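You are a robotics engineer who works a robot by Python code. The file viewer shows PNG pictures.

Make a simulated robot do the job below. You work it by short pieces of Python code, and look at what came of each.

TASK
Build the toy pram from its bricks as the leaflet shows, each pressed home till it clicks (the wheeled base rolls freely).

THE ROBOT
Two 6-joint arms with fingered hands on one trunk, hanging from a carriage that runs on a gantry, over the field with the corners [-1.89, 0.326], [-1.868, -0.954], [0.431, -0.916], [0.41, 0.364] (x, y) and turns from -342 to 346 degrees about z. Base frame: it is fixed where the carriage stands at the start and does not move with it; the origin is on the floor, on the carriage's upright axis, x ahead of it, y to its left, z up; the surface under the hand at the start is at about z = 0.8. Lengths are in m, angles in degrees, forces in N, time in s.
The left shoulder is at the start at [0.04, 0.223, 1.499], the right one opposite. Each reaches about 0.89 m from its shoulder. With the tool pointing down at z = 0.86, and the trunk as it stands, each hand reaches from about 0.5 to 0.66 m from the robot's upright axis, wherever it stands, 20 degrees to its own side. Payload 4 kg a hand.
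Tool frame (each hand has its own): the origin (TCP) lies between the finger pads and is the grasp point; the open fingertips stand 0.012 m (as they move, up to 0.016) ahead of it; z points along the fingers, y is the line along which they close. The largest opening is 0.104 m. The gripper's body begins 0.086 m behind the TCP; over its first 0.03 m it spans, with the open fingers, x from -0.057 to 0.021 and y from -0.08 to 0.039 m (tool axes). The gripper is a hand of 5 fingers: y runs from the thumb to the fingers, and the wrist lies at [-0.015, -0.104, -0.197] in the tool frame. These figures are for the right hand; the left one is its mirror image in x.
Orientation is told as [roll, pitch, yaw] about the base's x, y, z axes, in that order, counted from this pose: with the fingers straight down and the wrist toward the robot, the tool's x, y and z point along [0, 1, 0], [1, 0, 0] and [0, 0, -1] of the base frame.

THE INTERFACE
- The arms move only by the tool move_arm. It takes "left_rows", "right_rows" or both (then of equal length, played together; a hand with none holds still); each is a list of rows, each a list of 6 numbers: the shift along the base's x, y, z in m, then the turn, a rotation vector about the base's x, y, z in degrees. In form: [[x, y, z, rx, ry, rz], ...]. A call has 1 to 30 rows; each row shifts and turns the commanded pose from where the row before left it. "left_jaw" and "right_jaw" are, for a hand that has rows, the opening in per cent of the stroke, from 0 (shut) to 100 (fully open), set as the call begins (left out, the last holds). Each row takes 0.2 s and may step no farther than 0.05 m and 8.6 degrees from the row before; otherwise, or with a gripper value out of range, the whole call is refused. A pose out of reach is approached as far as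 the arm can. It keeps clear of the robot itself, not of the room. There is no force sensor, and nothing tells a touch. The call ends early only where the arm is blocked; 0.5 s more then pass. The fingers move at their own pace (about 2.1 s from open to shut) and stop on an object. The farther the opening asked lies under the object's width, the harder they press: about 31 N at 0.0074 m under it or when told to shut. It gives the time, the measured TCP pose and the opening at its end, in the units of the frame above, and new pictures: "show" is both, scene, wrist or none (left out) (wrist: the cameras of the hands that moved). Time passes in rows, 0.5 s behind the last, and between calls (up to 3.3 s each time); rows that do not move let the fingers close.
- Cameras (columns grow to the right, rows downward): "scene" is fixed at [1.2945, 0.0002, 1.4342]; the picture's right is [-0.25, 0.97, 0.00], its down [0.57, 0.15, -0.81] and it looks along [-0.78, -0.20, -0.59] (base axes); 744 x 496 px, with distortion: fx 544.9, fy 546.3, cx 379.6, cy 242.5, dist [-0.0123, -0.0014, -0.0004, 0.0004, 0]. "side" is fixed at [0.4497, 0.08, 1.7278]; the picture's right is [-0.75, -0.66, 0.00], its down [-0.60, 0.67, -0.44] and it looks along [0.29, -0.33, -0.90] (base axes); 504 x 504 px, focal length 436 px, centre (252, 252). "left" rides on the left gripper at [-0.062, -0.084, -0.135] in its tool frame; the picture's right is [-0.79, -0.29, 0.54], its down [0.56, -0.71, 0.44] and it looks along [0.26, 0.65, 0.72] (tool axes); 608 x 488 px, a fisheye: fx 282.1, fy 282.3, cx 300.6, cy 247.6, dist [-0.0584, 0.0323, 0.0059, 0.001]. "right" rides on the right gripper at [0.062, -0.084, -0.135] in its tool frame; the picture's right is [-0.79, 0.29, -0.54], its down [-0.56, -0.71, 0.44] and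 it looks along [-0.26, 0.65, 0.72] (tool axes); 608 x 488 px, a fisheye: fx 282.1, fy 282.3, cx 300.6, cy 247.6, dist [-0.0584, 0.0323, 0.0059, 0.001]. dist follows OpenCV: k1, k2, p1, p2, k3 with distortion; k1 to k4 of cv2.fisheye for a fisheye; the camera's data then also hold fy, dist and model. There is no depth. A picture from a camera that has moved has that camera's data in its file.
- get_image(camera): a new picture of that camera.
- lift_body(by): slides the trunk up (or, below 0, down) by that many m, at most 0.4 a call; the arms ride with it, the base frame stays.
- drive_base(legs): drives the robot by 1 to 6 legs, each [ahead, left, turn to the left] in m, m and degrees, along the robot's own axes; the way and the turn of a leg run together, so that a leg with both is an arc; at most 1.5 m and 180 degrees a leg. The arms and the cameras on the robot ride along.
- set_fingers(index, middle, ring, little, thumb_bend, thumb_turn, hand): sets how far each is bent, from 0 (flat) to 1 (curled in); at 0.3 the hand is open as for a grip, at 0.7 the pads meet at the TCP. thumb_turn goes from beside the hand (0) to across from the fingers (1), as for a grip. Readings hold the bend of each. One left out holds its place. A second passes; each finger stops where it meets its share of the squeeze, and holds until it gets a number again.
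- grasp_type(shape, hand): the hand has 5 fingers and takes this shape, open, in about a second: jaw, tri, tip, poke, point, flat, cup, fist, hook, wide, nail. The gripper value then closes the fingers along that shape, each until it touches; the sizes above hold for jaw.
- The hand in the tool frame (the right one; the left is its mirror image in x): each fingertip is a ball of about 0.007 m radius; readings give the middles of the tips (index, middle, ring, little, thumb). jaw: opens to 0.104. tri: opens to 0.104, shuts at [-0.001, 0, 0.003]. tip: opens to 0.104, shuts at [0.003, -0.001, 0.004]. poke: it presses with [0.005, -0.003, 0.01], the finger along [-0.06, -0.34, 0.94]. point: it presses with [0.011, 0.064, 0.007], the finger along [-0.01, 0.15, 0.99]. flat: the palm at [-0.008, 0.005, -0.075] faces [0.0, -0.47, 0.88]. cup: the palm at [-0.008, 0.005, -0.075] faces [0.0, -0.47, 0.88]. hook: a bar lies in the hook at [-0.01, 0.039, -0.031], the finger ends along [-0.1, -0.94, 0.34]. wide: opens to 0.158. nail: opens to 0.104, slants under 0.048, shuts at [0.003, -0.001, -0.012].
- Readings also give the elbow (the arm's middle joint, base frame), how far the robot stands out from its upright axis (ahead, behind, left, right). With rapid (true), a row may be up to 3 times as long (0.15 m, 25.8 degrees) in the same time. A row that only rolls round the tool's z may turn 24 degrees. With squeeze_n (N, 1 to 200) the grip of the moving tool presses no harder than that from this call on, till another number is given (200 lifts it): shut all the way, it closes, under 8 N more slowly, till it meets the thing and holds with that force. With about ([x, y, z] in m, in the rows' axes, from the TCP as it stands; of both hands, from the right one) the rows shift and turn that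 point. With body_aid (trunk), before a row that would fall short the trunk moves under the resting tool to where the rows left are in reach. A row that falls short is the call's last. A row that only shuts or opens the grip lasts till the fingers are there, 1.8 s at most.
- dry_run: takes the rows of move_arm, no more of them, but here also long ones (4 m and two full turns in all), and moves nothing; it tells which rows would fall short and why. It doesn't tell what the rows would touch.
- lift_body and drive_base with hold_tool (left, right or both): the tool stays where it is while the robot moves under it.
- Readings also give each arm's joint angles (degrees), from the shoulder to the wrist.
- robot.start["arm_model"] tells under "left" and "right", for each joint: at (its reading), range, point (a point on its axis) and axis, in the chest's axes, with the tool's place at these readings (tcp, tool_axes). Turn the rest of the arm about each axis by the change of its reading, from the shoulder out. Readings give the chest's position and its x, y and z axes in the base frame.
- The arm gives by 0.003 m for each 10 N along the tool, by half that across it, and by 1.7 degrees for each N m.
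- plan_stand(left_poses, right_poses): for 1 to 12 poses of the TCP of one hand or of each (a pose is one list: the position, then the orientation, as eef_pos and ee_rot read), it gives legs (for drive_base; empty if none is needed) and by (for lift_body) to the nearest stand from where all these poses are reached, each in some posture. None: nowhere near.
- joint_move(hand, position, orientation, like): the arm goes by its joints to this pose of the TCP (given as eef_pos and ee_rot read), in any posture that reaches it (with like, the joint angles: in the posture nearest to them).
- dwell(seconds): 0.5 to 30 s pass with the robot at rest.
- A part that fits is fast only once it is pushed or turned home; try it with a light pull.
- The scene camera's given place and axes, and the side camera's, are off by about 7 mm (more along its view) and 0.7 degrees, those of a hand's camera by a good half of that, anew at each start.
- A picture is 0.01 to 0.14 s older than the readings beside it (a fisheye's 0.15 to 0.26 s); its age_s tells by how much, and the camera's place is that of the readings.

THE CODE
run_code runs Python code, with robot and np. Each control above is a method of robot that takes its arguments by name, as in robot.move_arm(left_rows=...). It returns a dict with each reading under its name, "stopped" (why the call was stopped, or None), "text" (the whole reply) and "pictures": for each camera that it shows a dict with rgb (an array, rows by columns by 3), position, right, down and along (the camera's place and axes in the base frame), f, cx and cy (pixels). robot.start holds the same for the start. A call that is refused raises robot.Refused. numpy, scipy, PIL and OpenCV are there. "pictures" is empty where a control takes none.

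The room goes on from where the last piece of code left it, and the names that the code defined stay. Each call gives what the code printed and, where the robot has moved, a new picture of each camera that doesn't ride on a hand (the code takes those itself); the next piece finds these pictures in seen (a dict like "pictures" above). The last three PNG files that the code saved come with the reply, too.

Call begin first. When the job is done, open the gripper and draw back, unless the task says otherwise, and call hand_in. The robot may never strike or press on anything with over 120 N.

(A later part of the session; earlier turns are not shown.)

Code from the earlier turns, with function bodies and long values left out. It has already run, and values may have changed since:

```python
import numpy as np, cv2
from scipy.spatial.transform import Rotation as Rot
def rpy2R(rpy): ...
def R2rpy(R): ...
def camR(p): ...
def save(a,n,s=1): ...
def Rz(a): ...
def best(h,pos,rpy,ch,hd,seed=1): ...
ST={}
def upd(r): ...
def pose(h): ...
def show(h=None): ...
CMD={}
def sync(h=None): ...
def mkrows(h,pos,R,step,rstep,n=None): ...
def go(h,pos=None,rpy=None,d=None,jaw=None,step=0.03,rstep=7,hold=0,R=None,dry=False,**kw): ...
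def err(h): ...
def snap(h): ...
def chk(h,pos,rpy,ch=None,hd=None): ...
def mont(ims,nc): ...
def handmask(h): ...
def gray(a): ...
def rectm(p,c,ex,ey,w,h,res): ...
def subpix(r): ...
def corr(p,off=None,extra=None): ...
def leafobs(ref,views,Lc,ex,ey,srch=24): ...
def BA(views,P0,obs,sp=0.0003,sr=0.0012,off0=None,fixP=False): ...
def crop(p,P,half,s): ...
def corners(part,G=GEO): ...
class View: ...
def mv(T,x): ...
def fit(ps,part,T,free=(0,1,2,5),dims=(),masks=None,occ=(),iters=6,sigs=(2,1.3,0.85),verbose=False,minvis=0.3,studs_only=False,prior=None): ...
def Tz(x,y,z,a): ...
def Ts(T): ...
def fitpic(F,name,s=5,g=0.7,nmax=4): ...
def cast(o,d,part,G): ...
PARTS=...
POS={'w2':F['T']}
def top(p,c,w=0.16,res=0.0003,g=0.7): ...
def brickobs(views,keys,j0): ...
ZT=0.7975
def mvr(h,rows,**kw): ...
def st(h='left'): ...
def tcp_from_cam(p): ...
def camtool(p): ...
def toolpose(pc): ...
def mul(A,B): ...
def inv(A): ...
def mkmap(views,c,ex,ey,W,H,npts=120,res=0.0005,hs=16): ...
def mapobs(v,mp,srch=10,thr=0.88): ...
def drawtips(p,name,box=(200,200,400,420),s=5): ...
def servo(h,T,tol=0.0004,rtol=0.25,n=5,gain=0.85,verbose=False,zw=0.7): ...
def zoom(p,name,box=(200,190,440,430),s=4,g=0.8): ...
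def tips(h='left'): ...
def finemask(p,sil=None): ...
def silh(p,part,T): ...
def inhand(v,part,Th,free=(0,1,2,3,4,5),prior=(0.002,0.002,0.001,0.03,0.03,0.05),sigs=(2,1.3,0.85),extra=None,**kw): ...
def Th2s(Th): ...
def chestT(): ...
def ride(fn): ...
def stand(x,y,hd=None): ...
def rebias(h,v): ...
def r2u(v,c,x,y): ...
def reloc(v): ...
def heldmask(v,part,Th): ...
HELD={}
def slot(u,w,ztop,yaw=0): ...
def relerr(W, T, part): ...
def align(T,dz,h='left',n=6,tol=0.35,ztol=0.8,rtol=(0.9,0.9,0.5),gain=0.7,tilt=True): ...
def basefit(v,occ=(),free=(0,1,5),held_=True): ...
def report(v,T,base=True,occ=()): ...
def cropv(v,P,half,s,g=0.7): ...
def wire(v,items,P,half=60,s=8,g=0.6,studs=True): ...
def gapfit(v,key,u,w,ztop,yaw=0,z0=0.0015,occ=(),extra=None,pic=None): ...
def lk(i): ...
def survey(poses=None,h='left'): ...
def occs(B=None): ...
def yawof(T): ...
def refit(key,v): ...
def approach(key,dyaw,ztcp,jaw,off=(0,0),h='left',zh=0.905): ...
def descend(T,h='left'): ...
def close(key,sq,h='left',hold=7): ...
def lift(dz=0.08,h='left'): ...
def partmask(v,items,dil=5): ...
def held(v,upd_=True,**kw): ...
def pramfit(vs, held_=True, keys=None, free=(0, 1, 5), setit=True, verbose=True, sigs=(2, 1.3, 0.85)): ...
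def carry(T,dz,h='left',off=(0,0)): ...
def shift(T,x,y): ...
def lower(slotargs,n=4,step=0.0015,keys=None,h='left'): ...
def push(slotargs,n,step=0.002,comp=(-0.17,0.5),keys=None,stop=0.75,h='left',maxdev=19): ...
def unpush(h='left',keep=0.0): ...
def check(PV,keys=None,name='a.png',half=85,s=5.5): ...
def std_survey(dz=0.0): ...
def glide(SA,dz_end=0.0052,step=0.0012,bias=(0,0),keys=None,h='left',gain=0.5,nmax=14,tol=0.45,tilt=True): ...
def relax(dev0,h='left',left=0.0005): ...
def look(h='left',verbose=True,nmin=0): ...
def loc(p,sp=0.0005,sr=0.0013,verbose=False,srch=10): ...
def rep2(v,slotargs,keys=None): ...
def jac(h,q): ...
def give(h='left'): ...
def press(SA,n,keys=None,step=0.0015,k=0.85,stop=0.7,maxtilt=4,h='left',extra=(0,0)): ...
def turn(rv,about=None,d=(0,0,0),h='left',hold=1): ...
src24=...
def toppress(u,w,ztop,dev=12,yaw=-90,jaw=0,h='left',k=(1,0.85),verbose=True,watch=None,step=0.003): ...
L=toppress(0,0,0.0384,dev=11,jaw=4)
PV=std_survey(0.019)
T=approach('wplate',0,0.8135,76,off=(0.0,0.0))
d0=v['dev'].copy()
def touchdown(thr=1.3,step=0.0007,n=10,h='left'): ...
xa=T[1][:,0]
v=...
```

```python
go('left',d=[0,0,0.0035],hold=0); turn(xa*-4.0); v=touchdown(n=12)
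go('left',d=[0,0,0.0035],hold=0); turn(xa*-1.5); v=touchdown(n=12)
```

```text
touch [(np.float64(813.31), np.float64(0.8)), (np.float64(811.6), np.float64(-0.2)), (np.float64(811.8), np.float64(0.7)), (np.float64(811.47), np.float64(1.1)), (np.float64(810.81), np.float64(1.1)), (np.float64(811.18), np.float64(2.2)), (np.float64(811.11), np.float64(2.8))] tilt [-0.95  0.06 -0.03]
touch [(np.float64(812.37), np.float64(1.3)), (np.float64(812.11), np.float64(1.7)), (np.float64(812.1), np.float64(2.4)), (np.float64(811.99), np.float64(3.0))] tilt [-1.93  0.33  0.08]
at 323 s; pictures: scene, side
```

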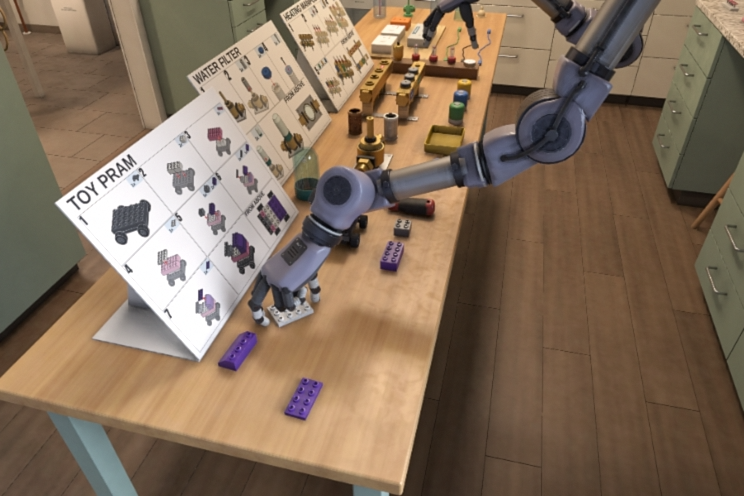

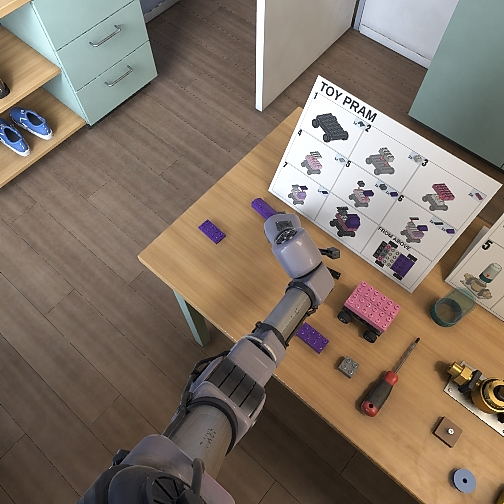

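```python
go('left',d=[0,0,0.004],hold=0)
Rp=T[1]@Rot.from_rotvec([-0.8,0,0],degrees=True).as_matrix()
v=servo('left',(np.array([T[0][0],T[0][1],0.8135]),Rp),tol=0.0008,rtol=0.35,n=3)
go('left',d=[0,0,0.8108-v['tool'][0][2]],step=0.001,hold=1); v=look(); a=zoom(v,None)
v=close('wplate',10); b=zoom(v,None)
go('left',d=[0,0,0.006],step=0.002,hold=1); v=look(); W=held(v,sigs=(2,1.3,0.85)); print(Th2s(HELD['Th']),Ts(W)); tips()
save(np.hstack([a,b]),'a.png'); fitpic(HELD['F'],'b.png')
```

```text
servo 3 left over [-0.83 -0.   -0.04] [0.03 0.02 0.03] dev [ 0.  -0.2 -0.2] n 28
#282 n=26 tool [ 694.9 -320.8  811.4] [ -0.16  -0.76 -42.31] dev [-0.2 -1.2  0.4] [-0.51 -0.08  0.27] w 0.0794
#283 n=29 tool [ 694.3 -321.4  811.9] [ -0.22  -0.67 -42.32] dev [-0.8 -1.7  0.9] [-0.49  0.03  0.26] w 0.0573
left tips [[-7.9, 32.1, 4.3], [10.6, 32.3, 3.8], [-0.6, -41.6, 4.0]] w 0.0573 bend [0.51, 0.51, 0.99, 1.0, 0.45, 0.99]
before [ 1.16 -1.11  7.99] [ 0.22  0.67 -0.03]
after [ 1.34 -3.56  8.79] [ 0.77 -0.38 -0.4 ]
#284 n=30 tool [ 694.1 -320.5  817.2] [ -0.18  -0.66 -42.35] dev [-1.1 -0.8  0.2] [-0.46  0.    0.23] w 0.0482
[ 0.31 -3.05 12.49] [ 0.43  0.69 -0.03] [ 692.09 -318.35  804.65] [  0.25   0.02 -42.39]
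left tips [[-7.1, 26.9, 3.4], [10.2, 30.3, 4.1], [0.2, -35.6, 3.3]] w 0.0482 bend [0.55, 0.53, 0.99, 1.0, 0.51, 1.0]
at 330 s; pictures: scene, side, a.png, b.png
```

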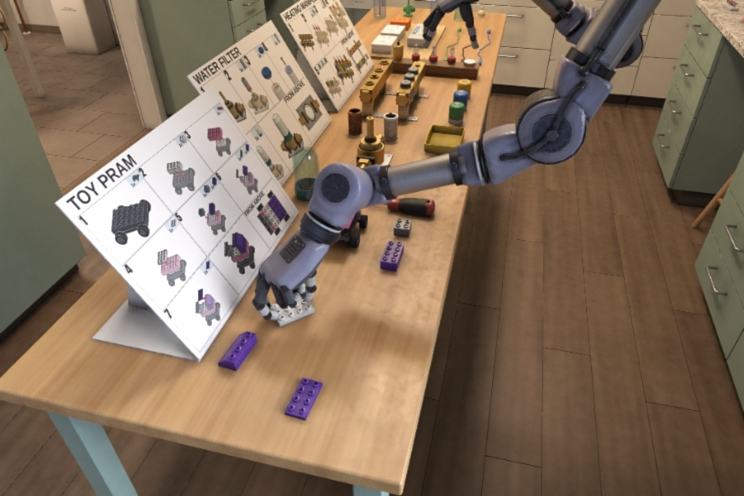

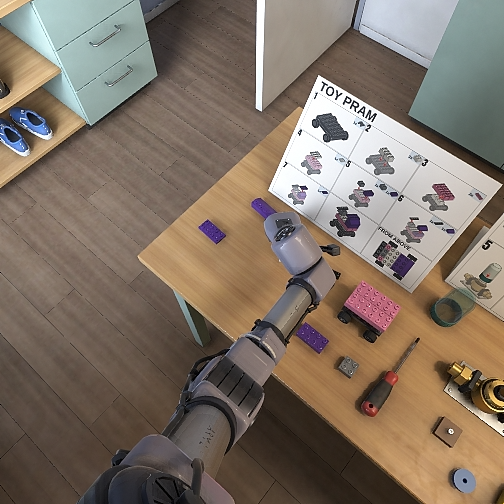

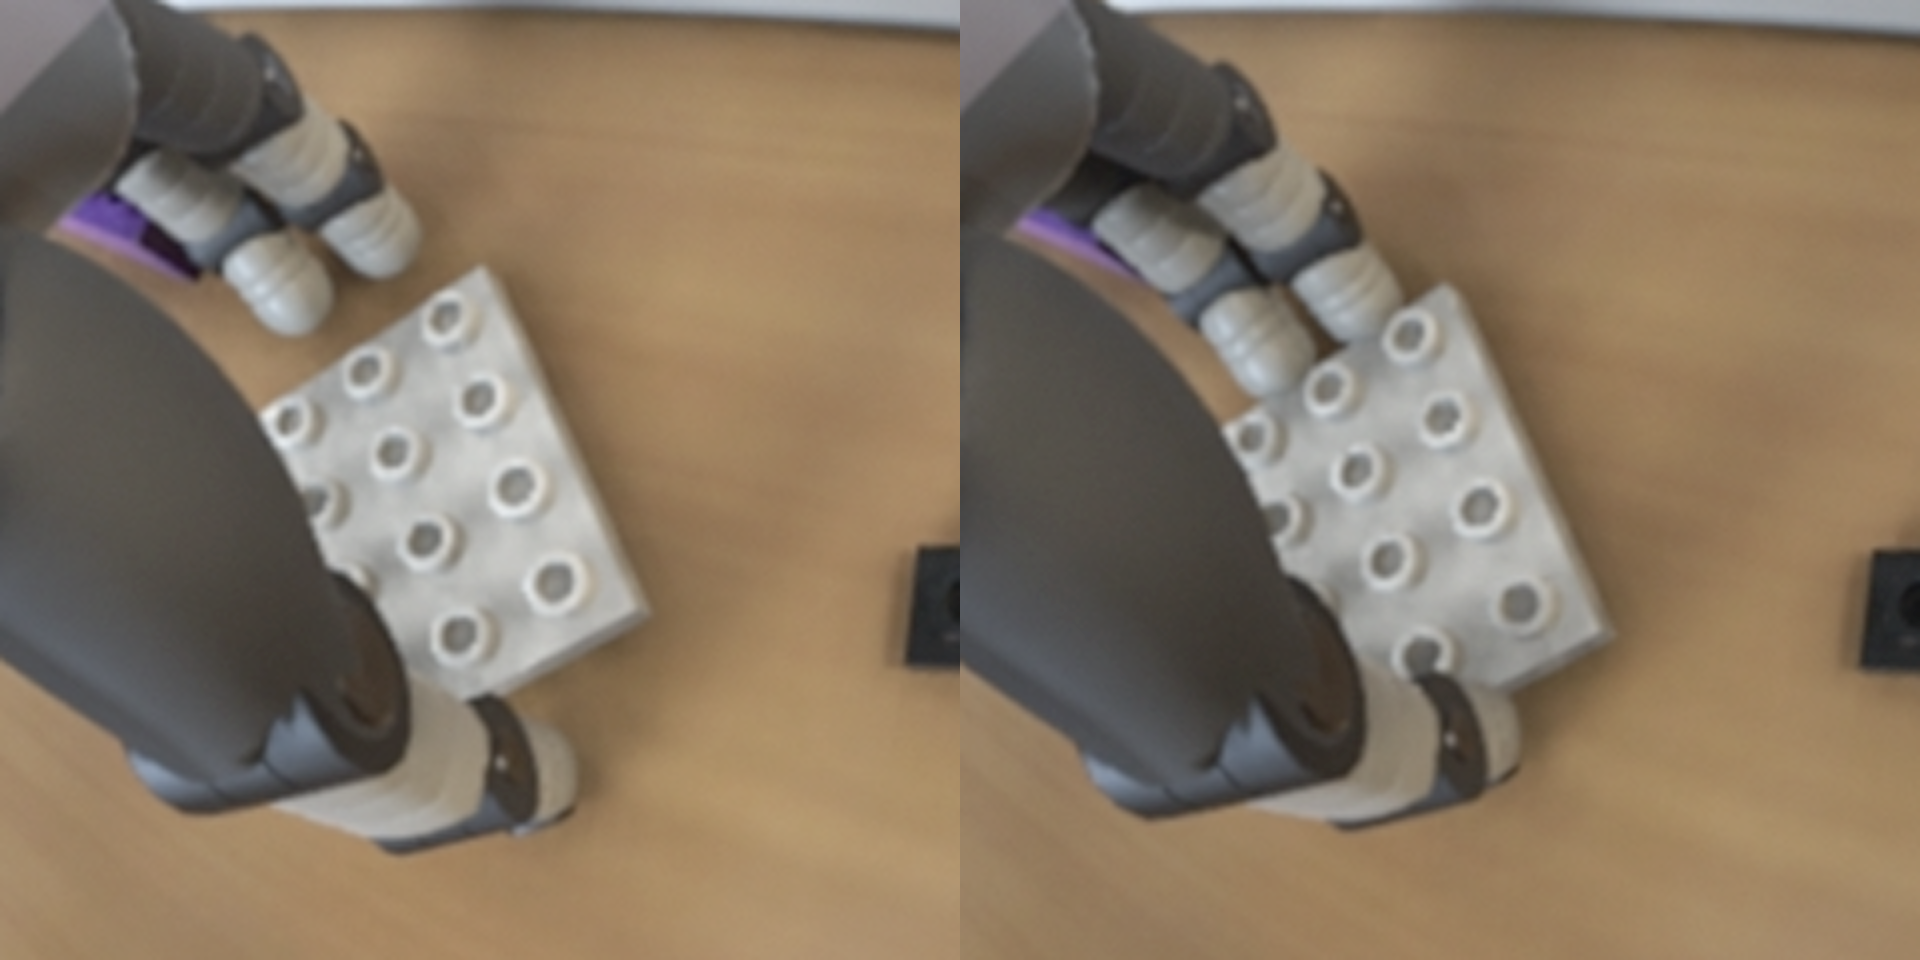

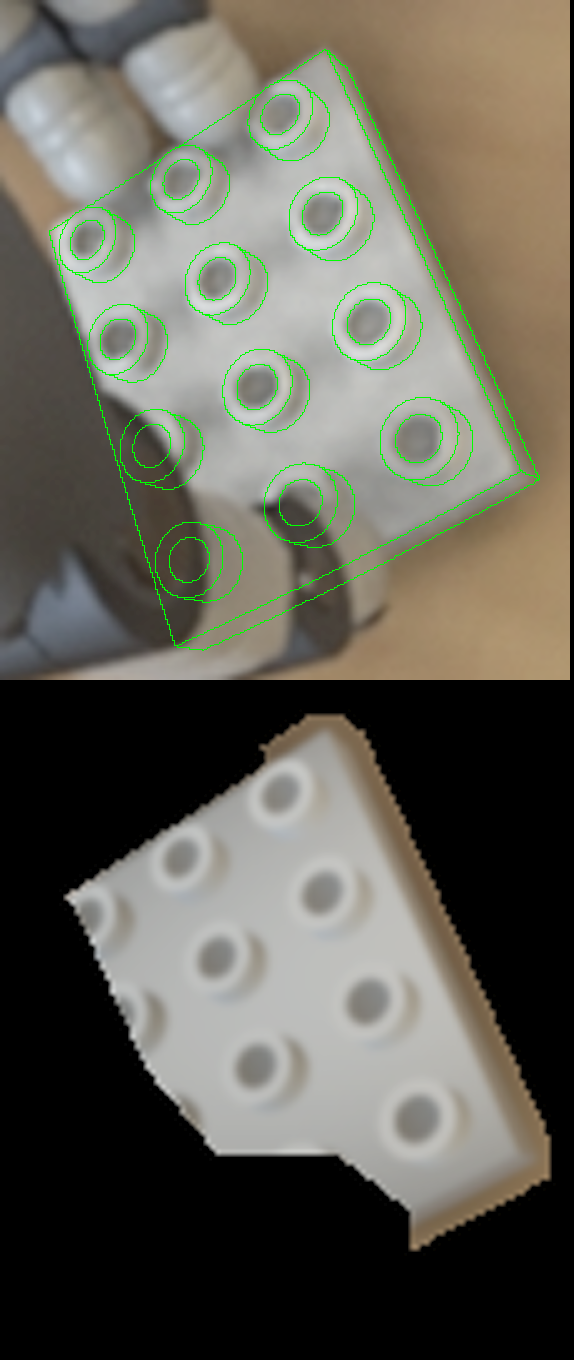

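```python
go('left',jaw=70,hold=5,squeeze_n=200); tips(); v=look(); refit('wplate',v)
T=(np.array([*POS['wplate'][0][:2],0.8135]),rpy2R([0,0,yawof(POS['wplate'])]))
Rp=T[1]@Rot.from_rotvec([-0.8,0,0],degrees=True).as_matrix()
v=servo('left',(np.array([T[0][0],T[0][1],0.8145]),Rp),tol=0.0008,rtol=0.35,n=3)
v=touchdown(); tips(); a=zoom(v,None)
go('left',jaw=0,squeeze_n=3,hold=3); tips(); v=look()
go('left',hold=5); tips(); v=look(); b=zoom(v,None); save(np.hstack([a,b]),'a.png')
```

```text
left tips [[-9.4, 43.3, 4.2], [9.9, 43.0, 4.5], [-0.8, -44.9, 3.0]] w 0.0723 bend [0.42, 0.42, 0.95, 0.96, 0.42, 0.99]
#285 n=30 tool [ 693.9 -320.5  816.8] [ -0.2   -0.7  -42.35] dev [-1.2 -0.8 -0.2] [-0.49 -0.01  0.23] w 0.0723
refit wplate [ 692.54 -318.84  803.9 ] [  0.     0.   -42.94] shift [-1.74  1.    0.  ]
servo 1 left over [ 0.04 -0.28 -0.01] [ 0.1  -0.23 -0.05] dev [-1.3 -0.6 -0.2] n 30
touch [(np.float64(814.48), np.float64(0.5)), (np.float64(813.57), np.float64(0.3)), (np.float64(812.79), np.float64(0.2)), (np.float64(811.67), np.float64(-0.2)), (np.float64(811.48), np.float64(0.3)), (np.float64(811.37), np.float64(0.9)), (np.float64(811.52), np.float64(1.7))] tilt [-0.42  0.08  0.42]
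left tips [[-9.1, 37.3, 4.5], [10.1, 37.5, 3.2], [0.4, -41.1, 2.8]] w 0.0662 bend [0.47, 0.47, 0.97, 0.98, 0.43, 0.99]
left tips [[-9.4, 34.7, 4.5], [11.0, 35.1, 4.0], [-0.5, -40.1, 3.7]] w 0.0589 bend [0.48, 0.48, 0.97, 0.98, 0.46, 1.0]
#296 n=27 tool [ 692.9 -319.5  811.7] [  0.1   -0.68 -43.35] dev [-0.8 -1.5  1.9] [-0.34  0.01 -0.18] w 0.0589
left tips [[-9.4, 34.7, 4.5], [11.0, 35.1, 4.0], [-0.5, -40.1, 3.7]] w 0.0581 bend [0.48, 0.48, 0.98, 1.0, 0.47, 1.0]
#297 n=28 tool [ 692.8 -319.3  811.6] [  0.15  -0.69 -43.36] dev [-0.9 -1.3  1.8] [-0.31 -0.03 -0.19] w 0.0581
at 341 s; pictures: scene, side, a.png
```

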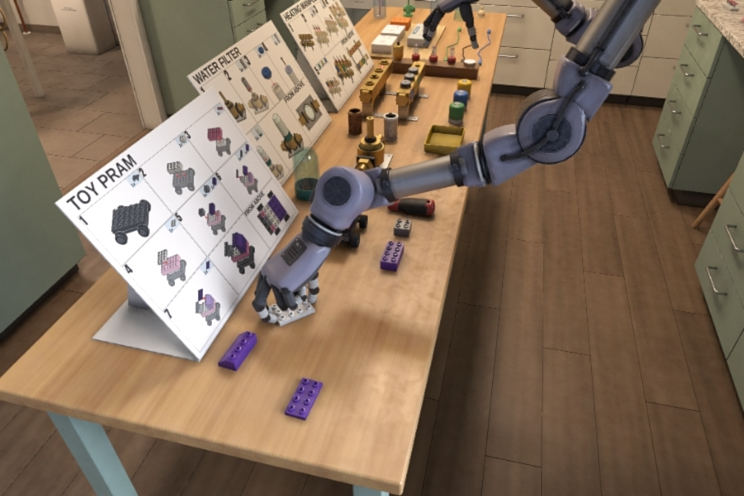

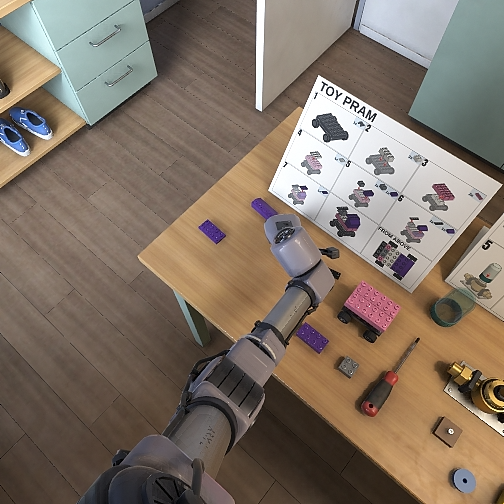

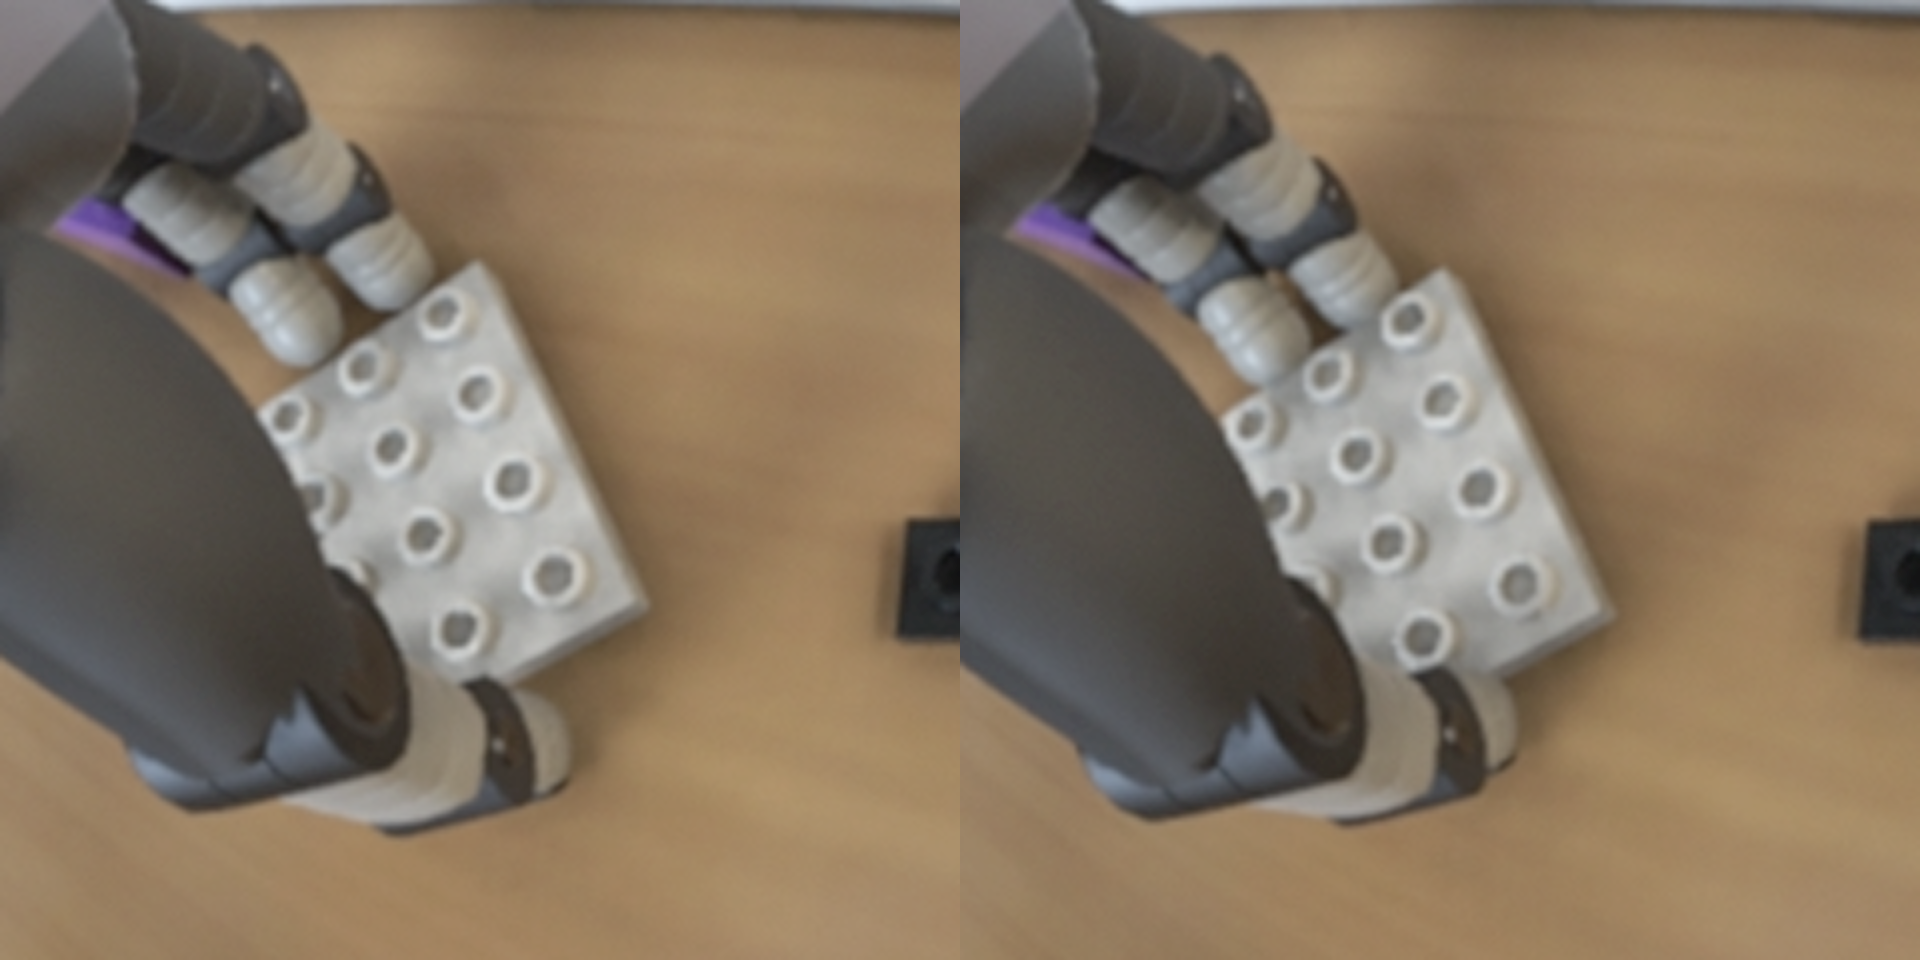

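```python
Th0=mul(inv(v['tool']),POS['wplate']); F=inhand(v,PARTS['wplate'],Th0,free=(0,1,5)); HELD.update(key='wplate',part=PARTS['wplate'],Th=F['T']); print(Th2s(F['T']))
for i in range(2):
    go('left',d=[0,0,0.004],step=0.004,hold=1); v=look(); W=held(v,sigs=(2,1.3,0.85),prior=(.003,.003,.004,.05,.05,.05)); print(Th2s(HELD['Th']),Ts(W)); tips()
zoom(v,'a.png')
```

```text
[-0.06 -1.89  7.67] [-0.15  0.7   0.39]
#298 n=29 tool [ 692.5 -318.6  812.8] [  0.11  -0.72 -43.39] dev [-1.2 -0.6 -1. ] [-0.36 -0.02 -0.22] w 0.0568
[-0.51 -1.34  8.55] [-0.41  0.31  0.25] [ 691.29 -318.11  804.26] [ -0.3   -0.41 -43.13]
left tips [[-9.4, 34.7, 4.5], [11.0, 35.1, 4.0], [-0.4, -37.9, 1.9]] w 0.0568 bend [0.48, 0.49, 0.98, 1.0, 0.48, 1.0]
#299 n=30 tool [ 692.7 -318.9  817.4] [  0.18  -0.73 -43.39] dev [-1.  -0.9 -0.4] [-0.32 -0.08 -0.22] w 0.0491
[-0.24  1.09 13.56] [0.05 0.46 0.14] [ 693.49 -319.88  803.87] [  0.23  -0.27 -43.24]
left tips [[-8.6, 31.1, 4.6], [10.3, 31.3, 3.1], [-0.3, -33.4, 2.8]] w 0.0491 bend [0.52, 0.52, 0.98, 1.0, 0.5, 1.0]
at 342 s; pictures: scene, side, a.png
```

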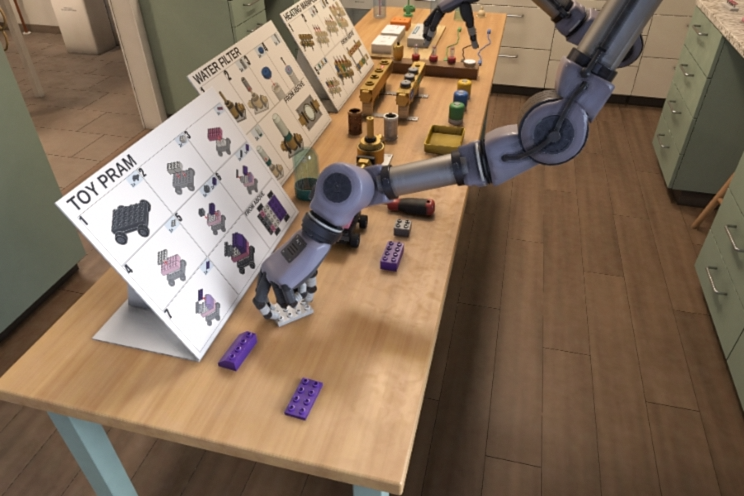

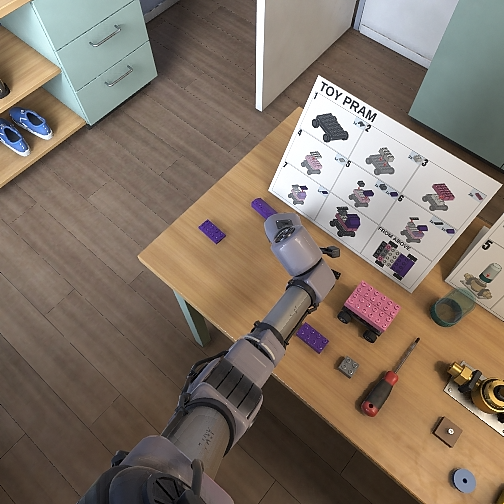

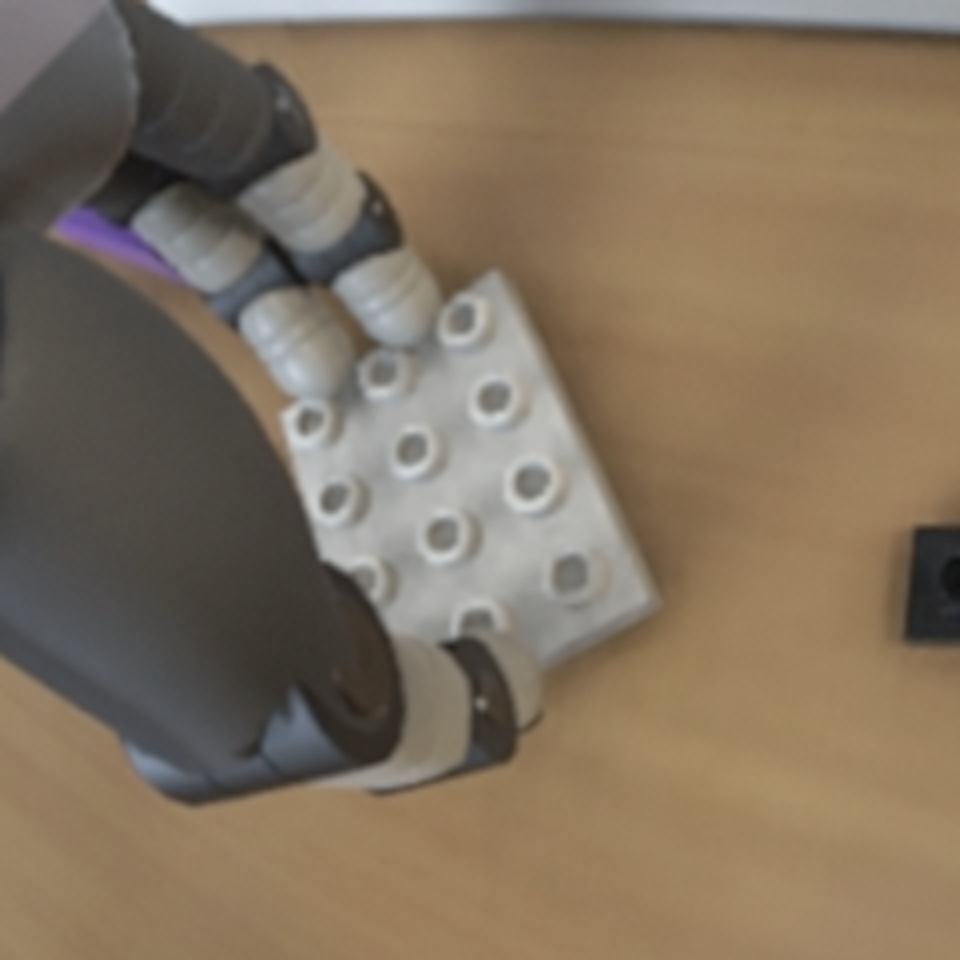

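```python
go('left',jaw=70,hold=3,squeeze_n=200); go('left',d=[0,0,0.05],step=0.01); v=look(); refit('wplate',v)
upd(robot.grasp_type(shape='nail',hand='left')); tips()
ims=[]
for j in (70,58,52,46,35,20):
    go('left',jaw=j,hold=5); v=look(verbose=False); print(j,end=' '); tips(); ims.append(zoom(v,None,box=(200,200,380,400),s=3.5))
save(mont(ims,3),'a.png')
```

```text
#300 n=45 tool [ 692.6 -318.2  866.4] [  0.08  -0.79 -43.43] dev [-1.1 -0.2 -1.4] [-0.43 -0.05 -0.26] w 0.073
refit wplate [ 693.56 -319.81  803.9 ] [  0.     0.   -43.16] shift [ 1.01 -0.98  0.  ]
left tips [[-10.8, 56.8, 2.2], [9.7, -4.1, -44.5], [0.3, -59.5, 1.6]] w 0.0963 bend [0.32, 0.92, 0.95, 0.96, 0.2, 0.98]
70 left tips [[-8.6, 41.6, 4.2], [10.0, -4.7, -47.2], [-0.3, -43.1, 2.6]] w 0.0732 bend [0.42, 0.93, 0.95, 0.96, 0.42, 0.99]
58 left tips [[-8.9, 36.2, -3.5], [10.0, -4.7, -47.2], [-0.4, -37.6, -4.9]] w 0.0596 bend [0.51, 0.93, 0.95, 0.96, 0.38, 1.0]
52 left tips [[-9.5, 32.9, -7.1], [10.0, -4.7, -47.2], [0.0, -34.7, -8.5]] w 0.0544 bend [0.56, 0.93, 0.95, 0.96, 0.38, 1.0]
46 left tips [[-9.1, 30.5, -11.7], [10.0, -4.7, -47.2], [-0.4, -32.8, -13.1]] w 0.0483 bend [0.6, 0.93, 0.95, 0.96, 0.38, 1.0]
35 left tips [[-7.8, 24.4, -11.6], [10.0, -4.7, -47.2], [0.1, -26.2, -12.8]] w 0.036 bend [0.67, 0.93, 0.95, 0.96, 0.47, 1.0]
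20 left tips [[-6.4, 16.8, -11.7], [10.0, -4.7, -47.2], [-0.9, -18.5, -13.1]] w 0.0209 bend [0.72, 0.93, 0.95, 0.96, 0.5, 1.0]
at 359 s; pictures: scene, side, a.png
```

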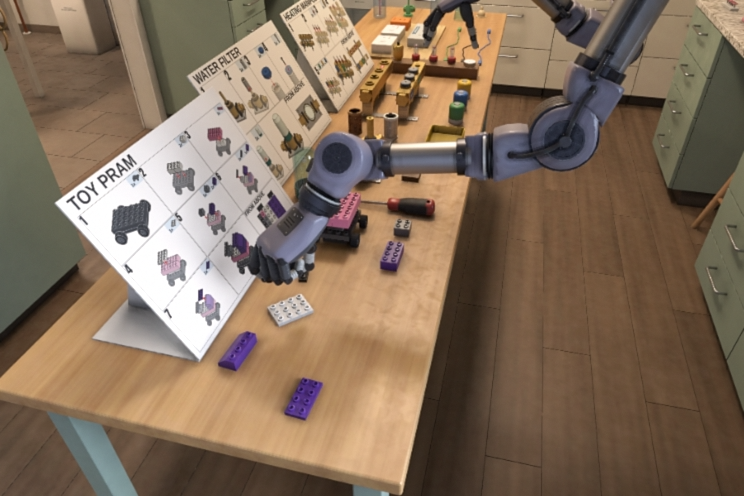

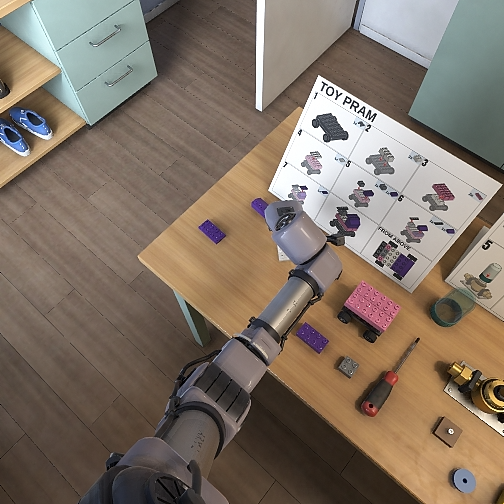

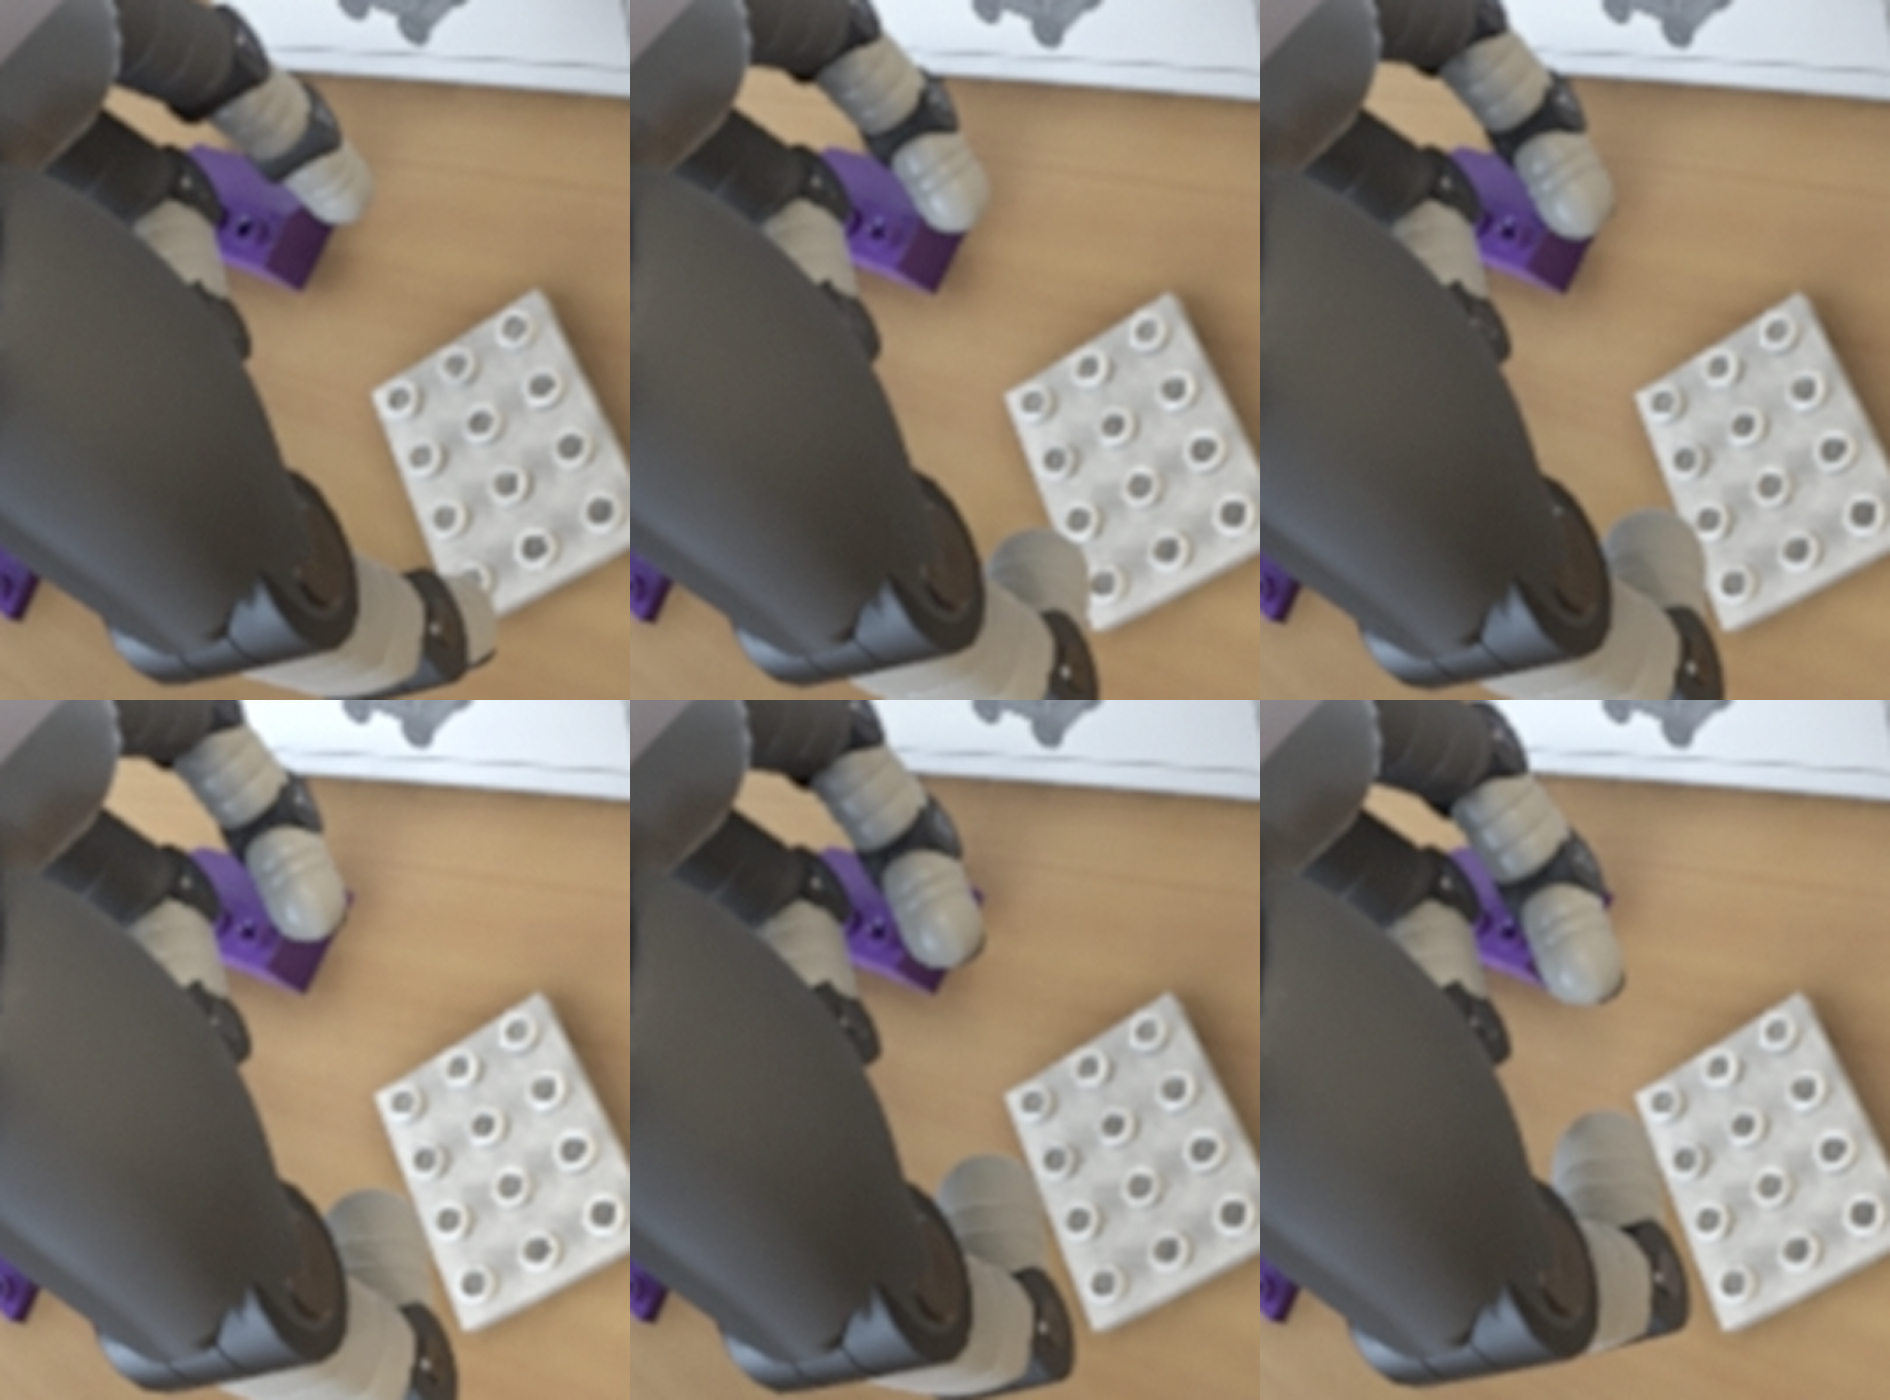

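```python
src25 = r'''
def pinchpose(key,dyaw,z,mid,skew,tilt=0,along=0):
    # tool pose that puts the tips' middle over the part, the tip line across it
    R=rpy2R([0,0,yawof(POS[key])+dyaw])@Rot.from_rotvec([tilt,0,0],degrees=True).as_matrix()@Rz(-skew)
    c=POS[key][0]+POS[key][1][:,0]*along-R@np.array([mid[0],mid[1],0]); return np.array([c[0],c[1],z]),R
def tipline(h='left'):
    t=np.array(ST[h+'_fingertips']); d=t[0]-t[4]; return ((t[0]+t[4])/2), np.degrees(np.arctan2(-d[0],d[1]))
'''
open('lib25.py','w').write(src25); exec(src25)
go('left',jaw=48,hold=5,squeeze_n=200); tips(); print(tipline())
mid=(-0.0046,-0.001); skew=7.8
T=pinchpose('wplate',-90,0.86,mid,skew); print(R2rpy(T[1]),chk('left',T[0]-[0,0,0.06],R2rpy(T[1])))
go('left',T[0],R=T[1],hold=2); v=look(); rebias('left',v)
T=pinchpose('wplate',-90,0.815,mid,skew); go('left',T[0],R=T[1],hold=2,step=0.01); v=look(); refit('wplate',v)
T=pinchpose('wplate',-90,0.807,mid,skew); v=servo('left',T,tol=0.0006,rtol=0.5,n=3)
print((POS['wplate'][1].T@(v['raw']['tips'][[0,4]]@v['tool'][1].T+v['tool'][0]-POS['wplate'][0]).T).T*1e3)
zoom(v,'a.png')
```

```text
left tips [[-8.8, 31.7, -11.0], [10.0, -4.7, -47.2], [-0.2, -34.0, -12.0]] w 0.0494 bend [0.59, 0.93, 0.95, 0.96, 0.38, 1.0]
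(array([-0.0045 , -0.00115, -0.0115 ]), np.float64(7.4575040365546466))
[   0.            0.         -125.36349769] (array([ 39.,  25.,   0.,  20.,  63., -51., -84.]), np.float64(0.0041), 18, array([ 0.261,  0.369, -0.222]))
#307 n=86 tool [ 696.9 -324.2  860.8] [  -0.27    0.09 -125.4 ] dev [ 0.2 -0.9  0.8] [ 0.23  0.17 -0.04] w 0.0494
#308 n=70 tool [ 696.7 -323.6  814.9] [  -0.08   -0.28 -125.31] dev [-0.1 -0.4 -0.1] [-0.18  0.23  0.06] w 0.0494
refit wplate [ 693.72 -319.46  803.9 ] [  0.     0.   -43.19] shift [0.17 0.36 0.  ]
servo 3 left over [-0.03  0.35 -0.33] [ 0.03 -0.09 -0.05] dev [-0.5  0.5 -0.7] n 65
[[  0.57617216 -33.1837484   14.48658163]
 [  0.12040076  33.07661146  15.38490433]]
at 368 s; pictures: scene, side, a.png
```

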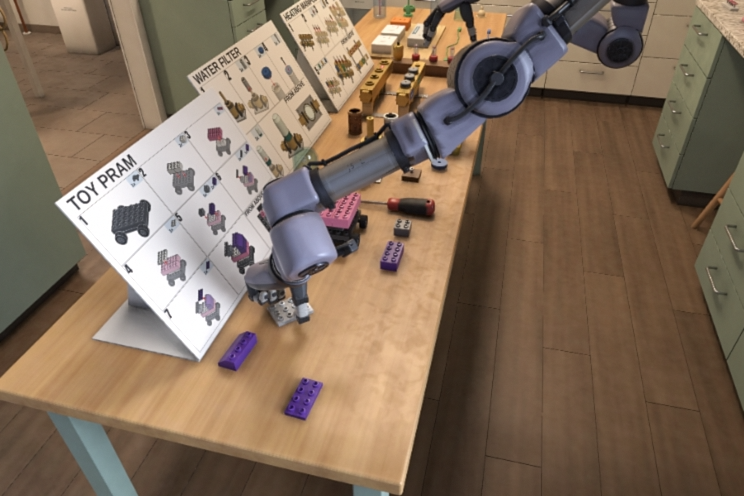

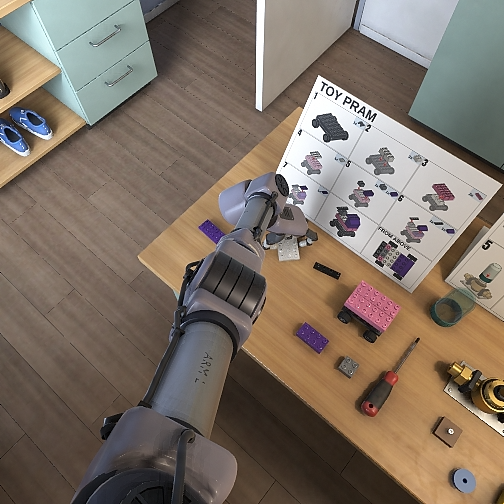

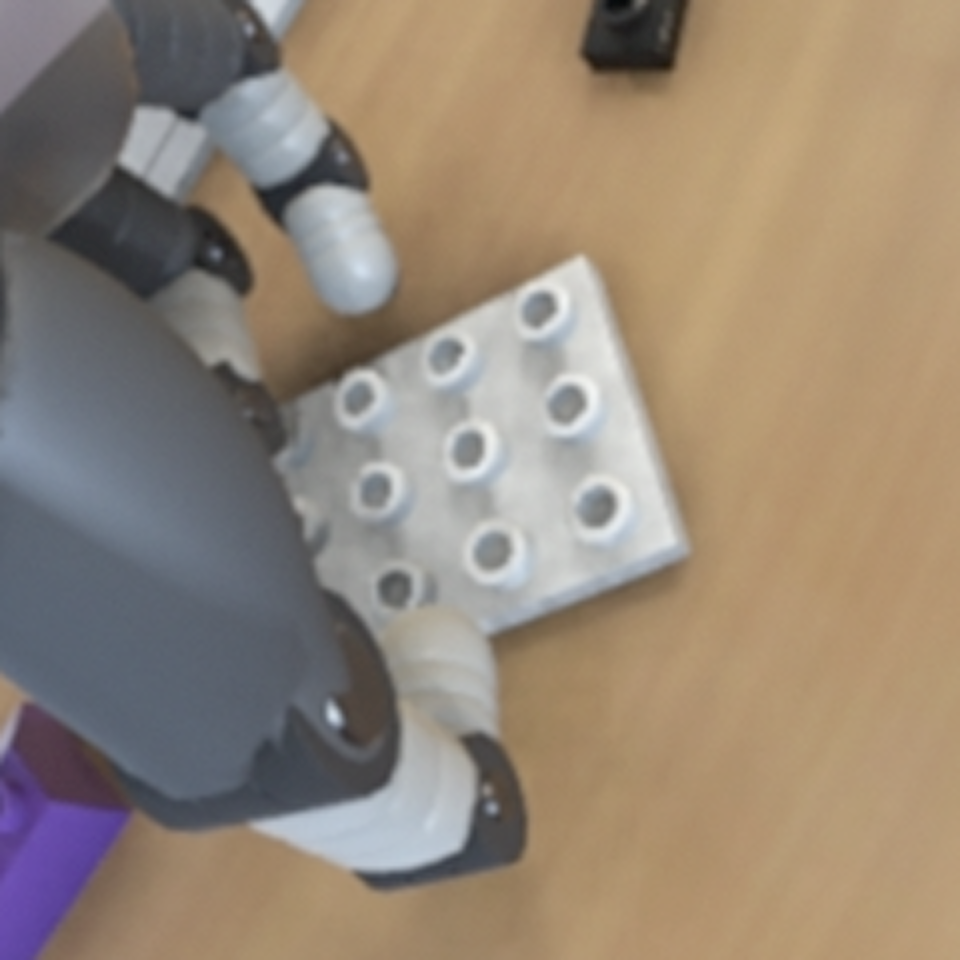

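```python
src26 = r'''
def stand_hold(x,y,h='left'):
    c,R=chestT(); d=R.T@(np.array([x,y,c[2]])-c); keep=CMD[h]
    ride(lambda:robot.drive_base(legs=[[float(d[0]),float(d[1]),0.]],hold_tool=h)); CMD[h]=keep
    v=look(h); rebias(h,v); print('chest',ST['chest position'],ST[h+'_joint angles'])
'''
open('lib26.py','w').write(src26); exec(src26)
go('left',d=[0,0,0.025]); stand_hold(0.36,0.20)
T=pinchpose('wplate',-90,0.807,mid,skew); v=look(verbose=False); go('left',d=T[0]-v['tool'][0],R=T[1],step=0.01,hold=1); v=servo('left',T,tol=0.0006,rtol=0.5,n=3)
go('left',d=[0,0,-0.005],step=0.002,hold=1); v=servo('left',(T[0]-[0,0,0.005],T[1]),tol=0.0006,rtol=0.5,n=2)
v=touchdown(step=0.001,n=12); tips(); refit('wplate',v)
print((POS['wplate'][1].T@(v['raw']['tips'][[0,4]]@v['tool'][1].T+v['tool'][0]-POS['wplate'][0]).T).T*1e3)
zoom(v,'a.png')
```

```text
#313 n=77 tool [ 698.2 -323.4  831.3] [  -0.23   -0.02 -125.4 ] dev [ 0.8  0.4 -1.7] [-0.23  0.35 -0.21] w 0.0494
chest [0.3624, 0.2003, 1.4192] [13.0, 17.0, 0.0, 72.7, 43.4, -59.3, -48.0]
servo 3 left over [ 0.98 -0.45  0.68] [-0.14 -0.21  0.02] dev [-1.5  0.4 -0.3] n 65
servo 2 left over [-0.    0.03  1.41] [0.26 0.39 0.03] dev [-1.   0.9 -0.9] n 64
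touch [(np.float64(800.89), np.float64(0.4)), (np.float64(799.9), np.float64(0.4)), (np.float64(798.89), np.float64(0.4)), (np.float64(797.79), np.float64(0.3)), (np.float64(796.97), np.float64(0.5)), (np.float64(796.93), np.float64(1.5)), (np.float64(797.11), np.float64(2.7)), (np.float64(796.81), np.float64(3.4))] tilt [-0.26  0.41  0.14]
left tips [[-9.4, 30.1, -11.3], [10.0, -4.7, -47.2], [-0.9, -33.0, -12.2]] w 0.0495 bend [0.6, 0.93, 0.95, 0.96, 0.38, 1.0]
refit wplate [ 693.21 -320.08  803.9 ] [  0.     0.   -43.28] shift [-0.52 -0.63  0.  ]
[[  0.20961587 -31.60542365   4.27599143]
 [  0.1211243   32.06720478   4.9531606 ]]
at 382 s; pictures: scene, side, a.png
```

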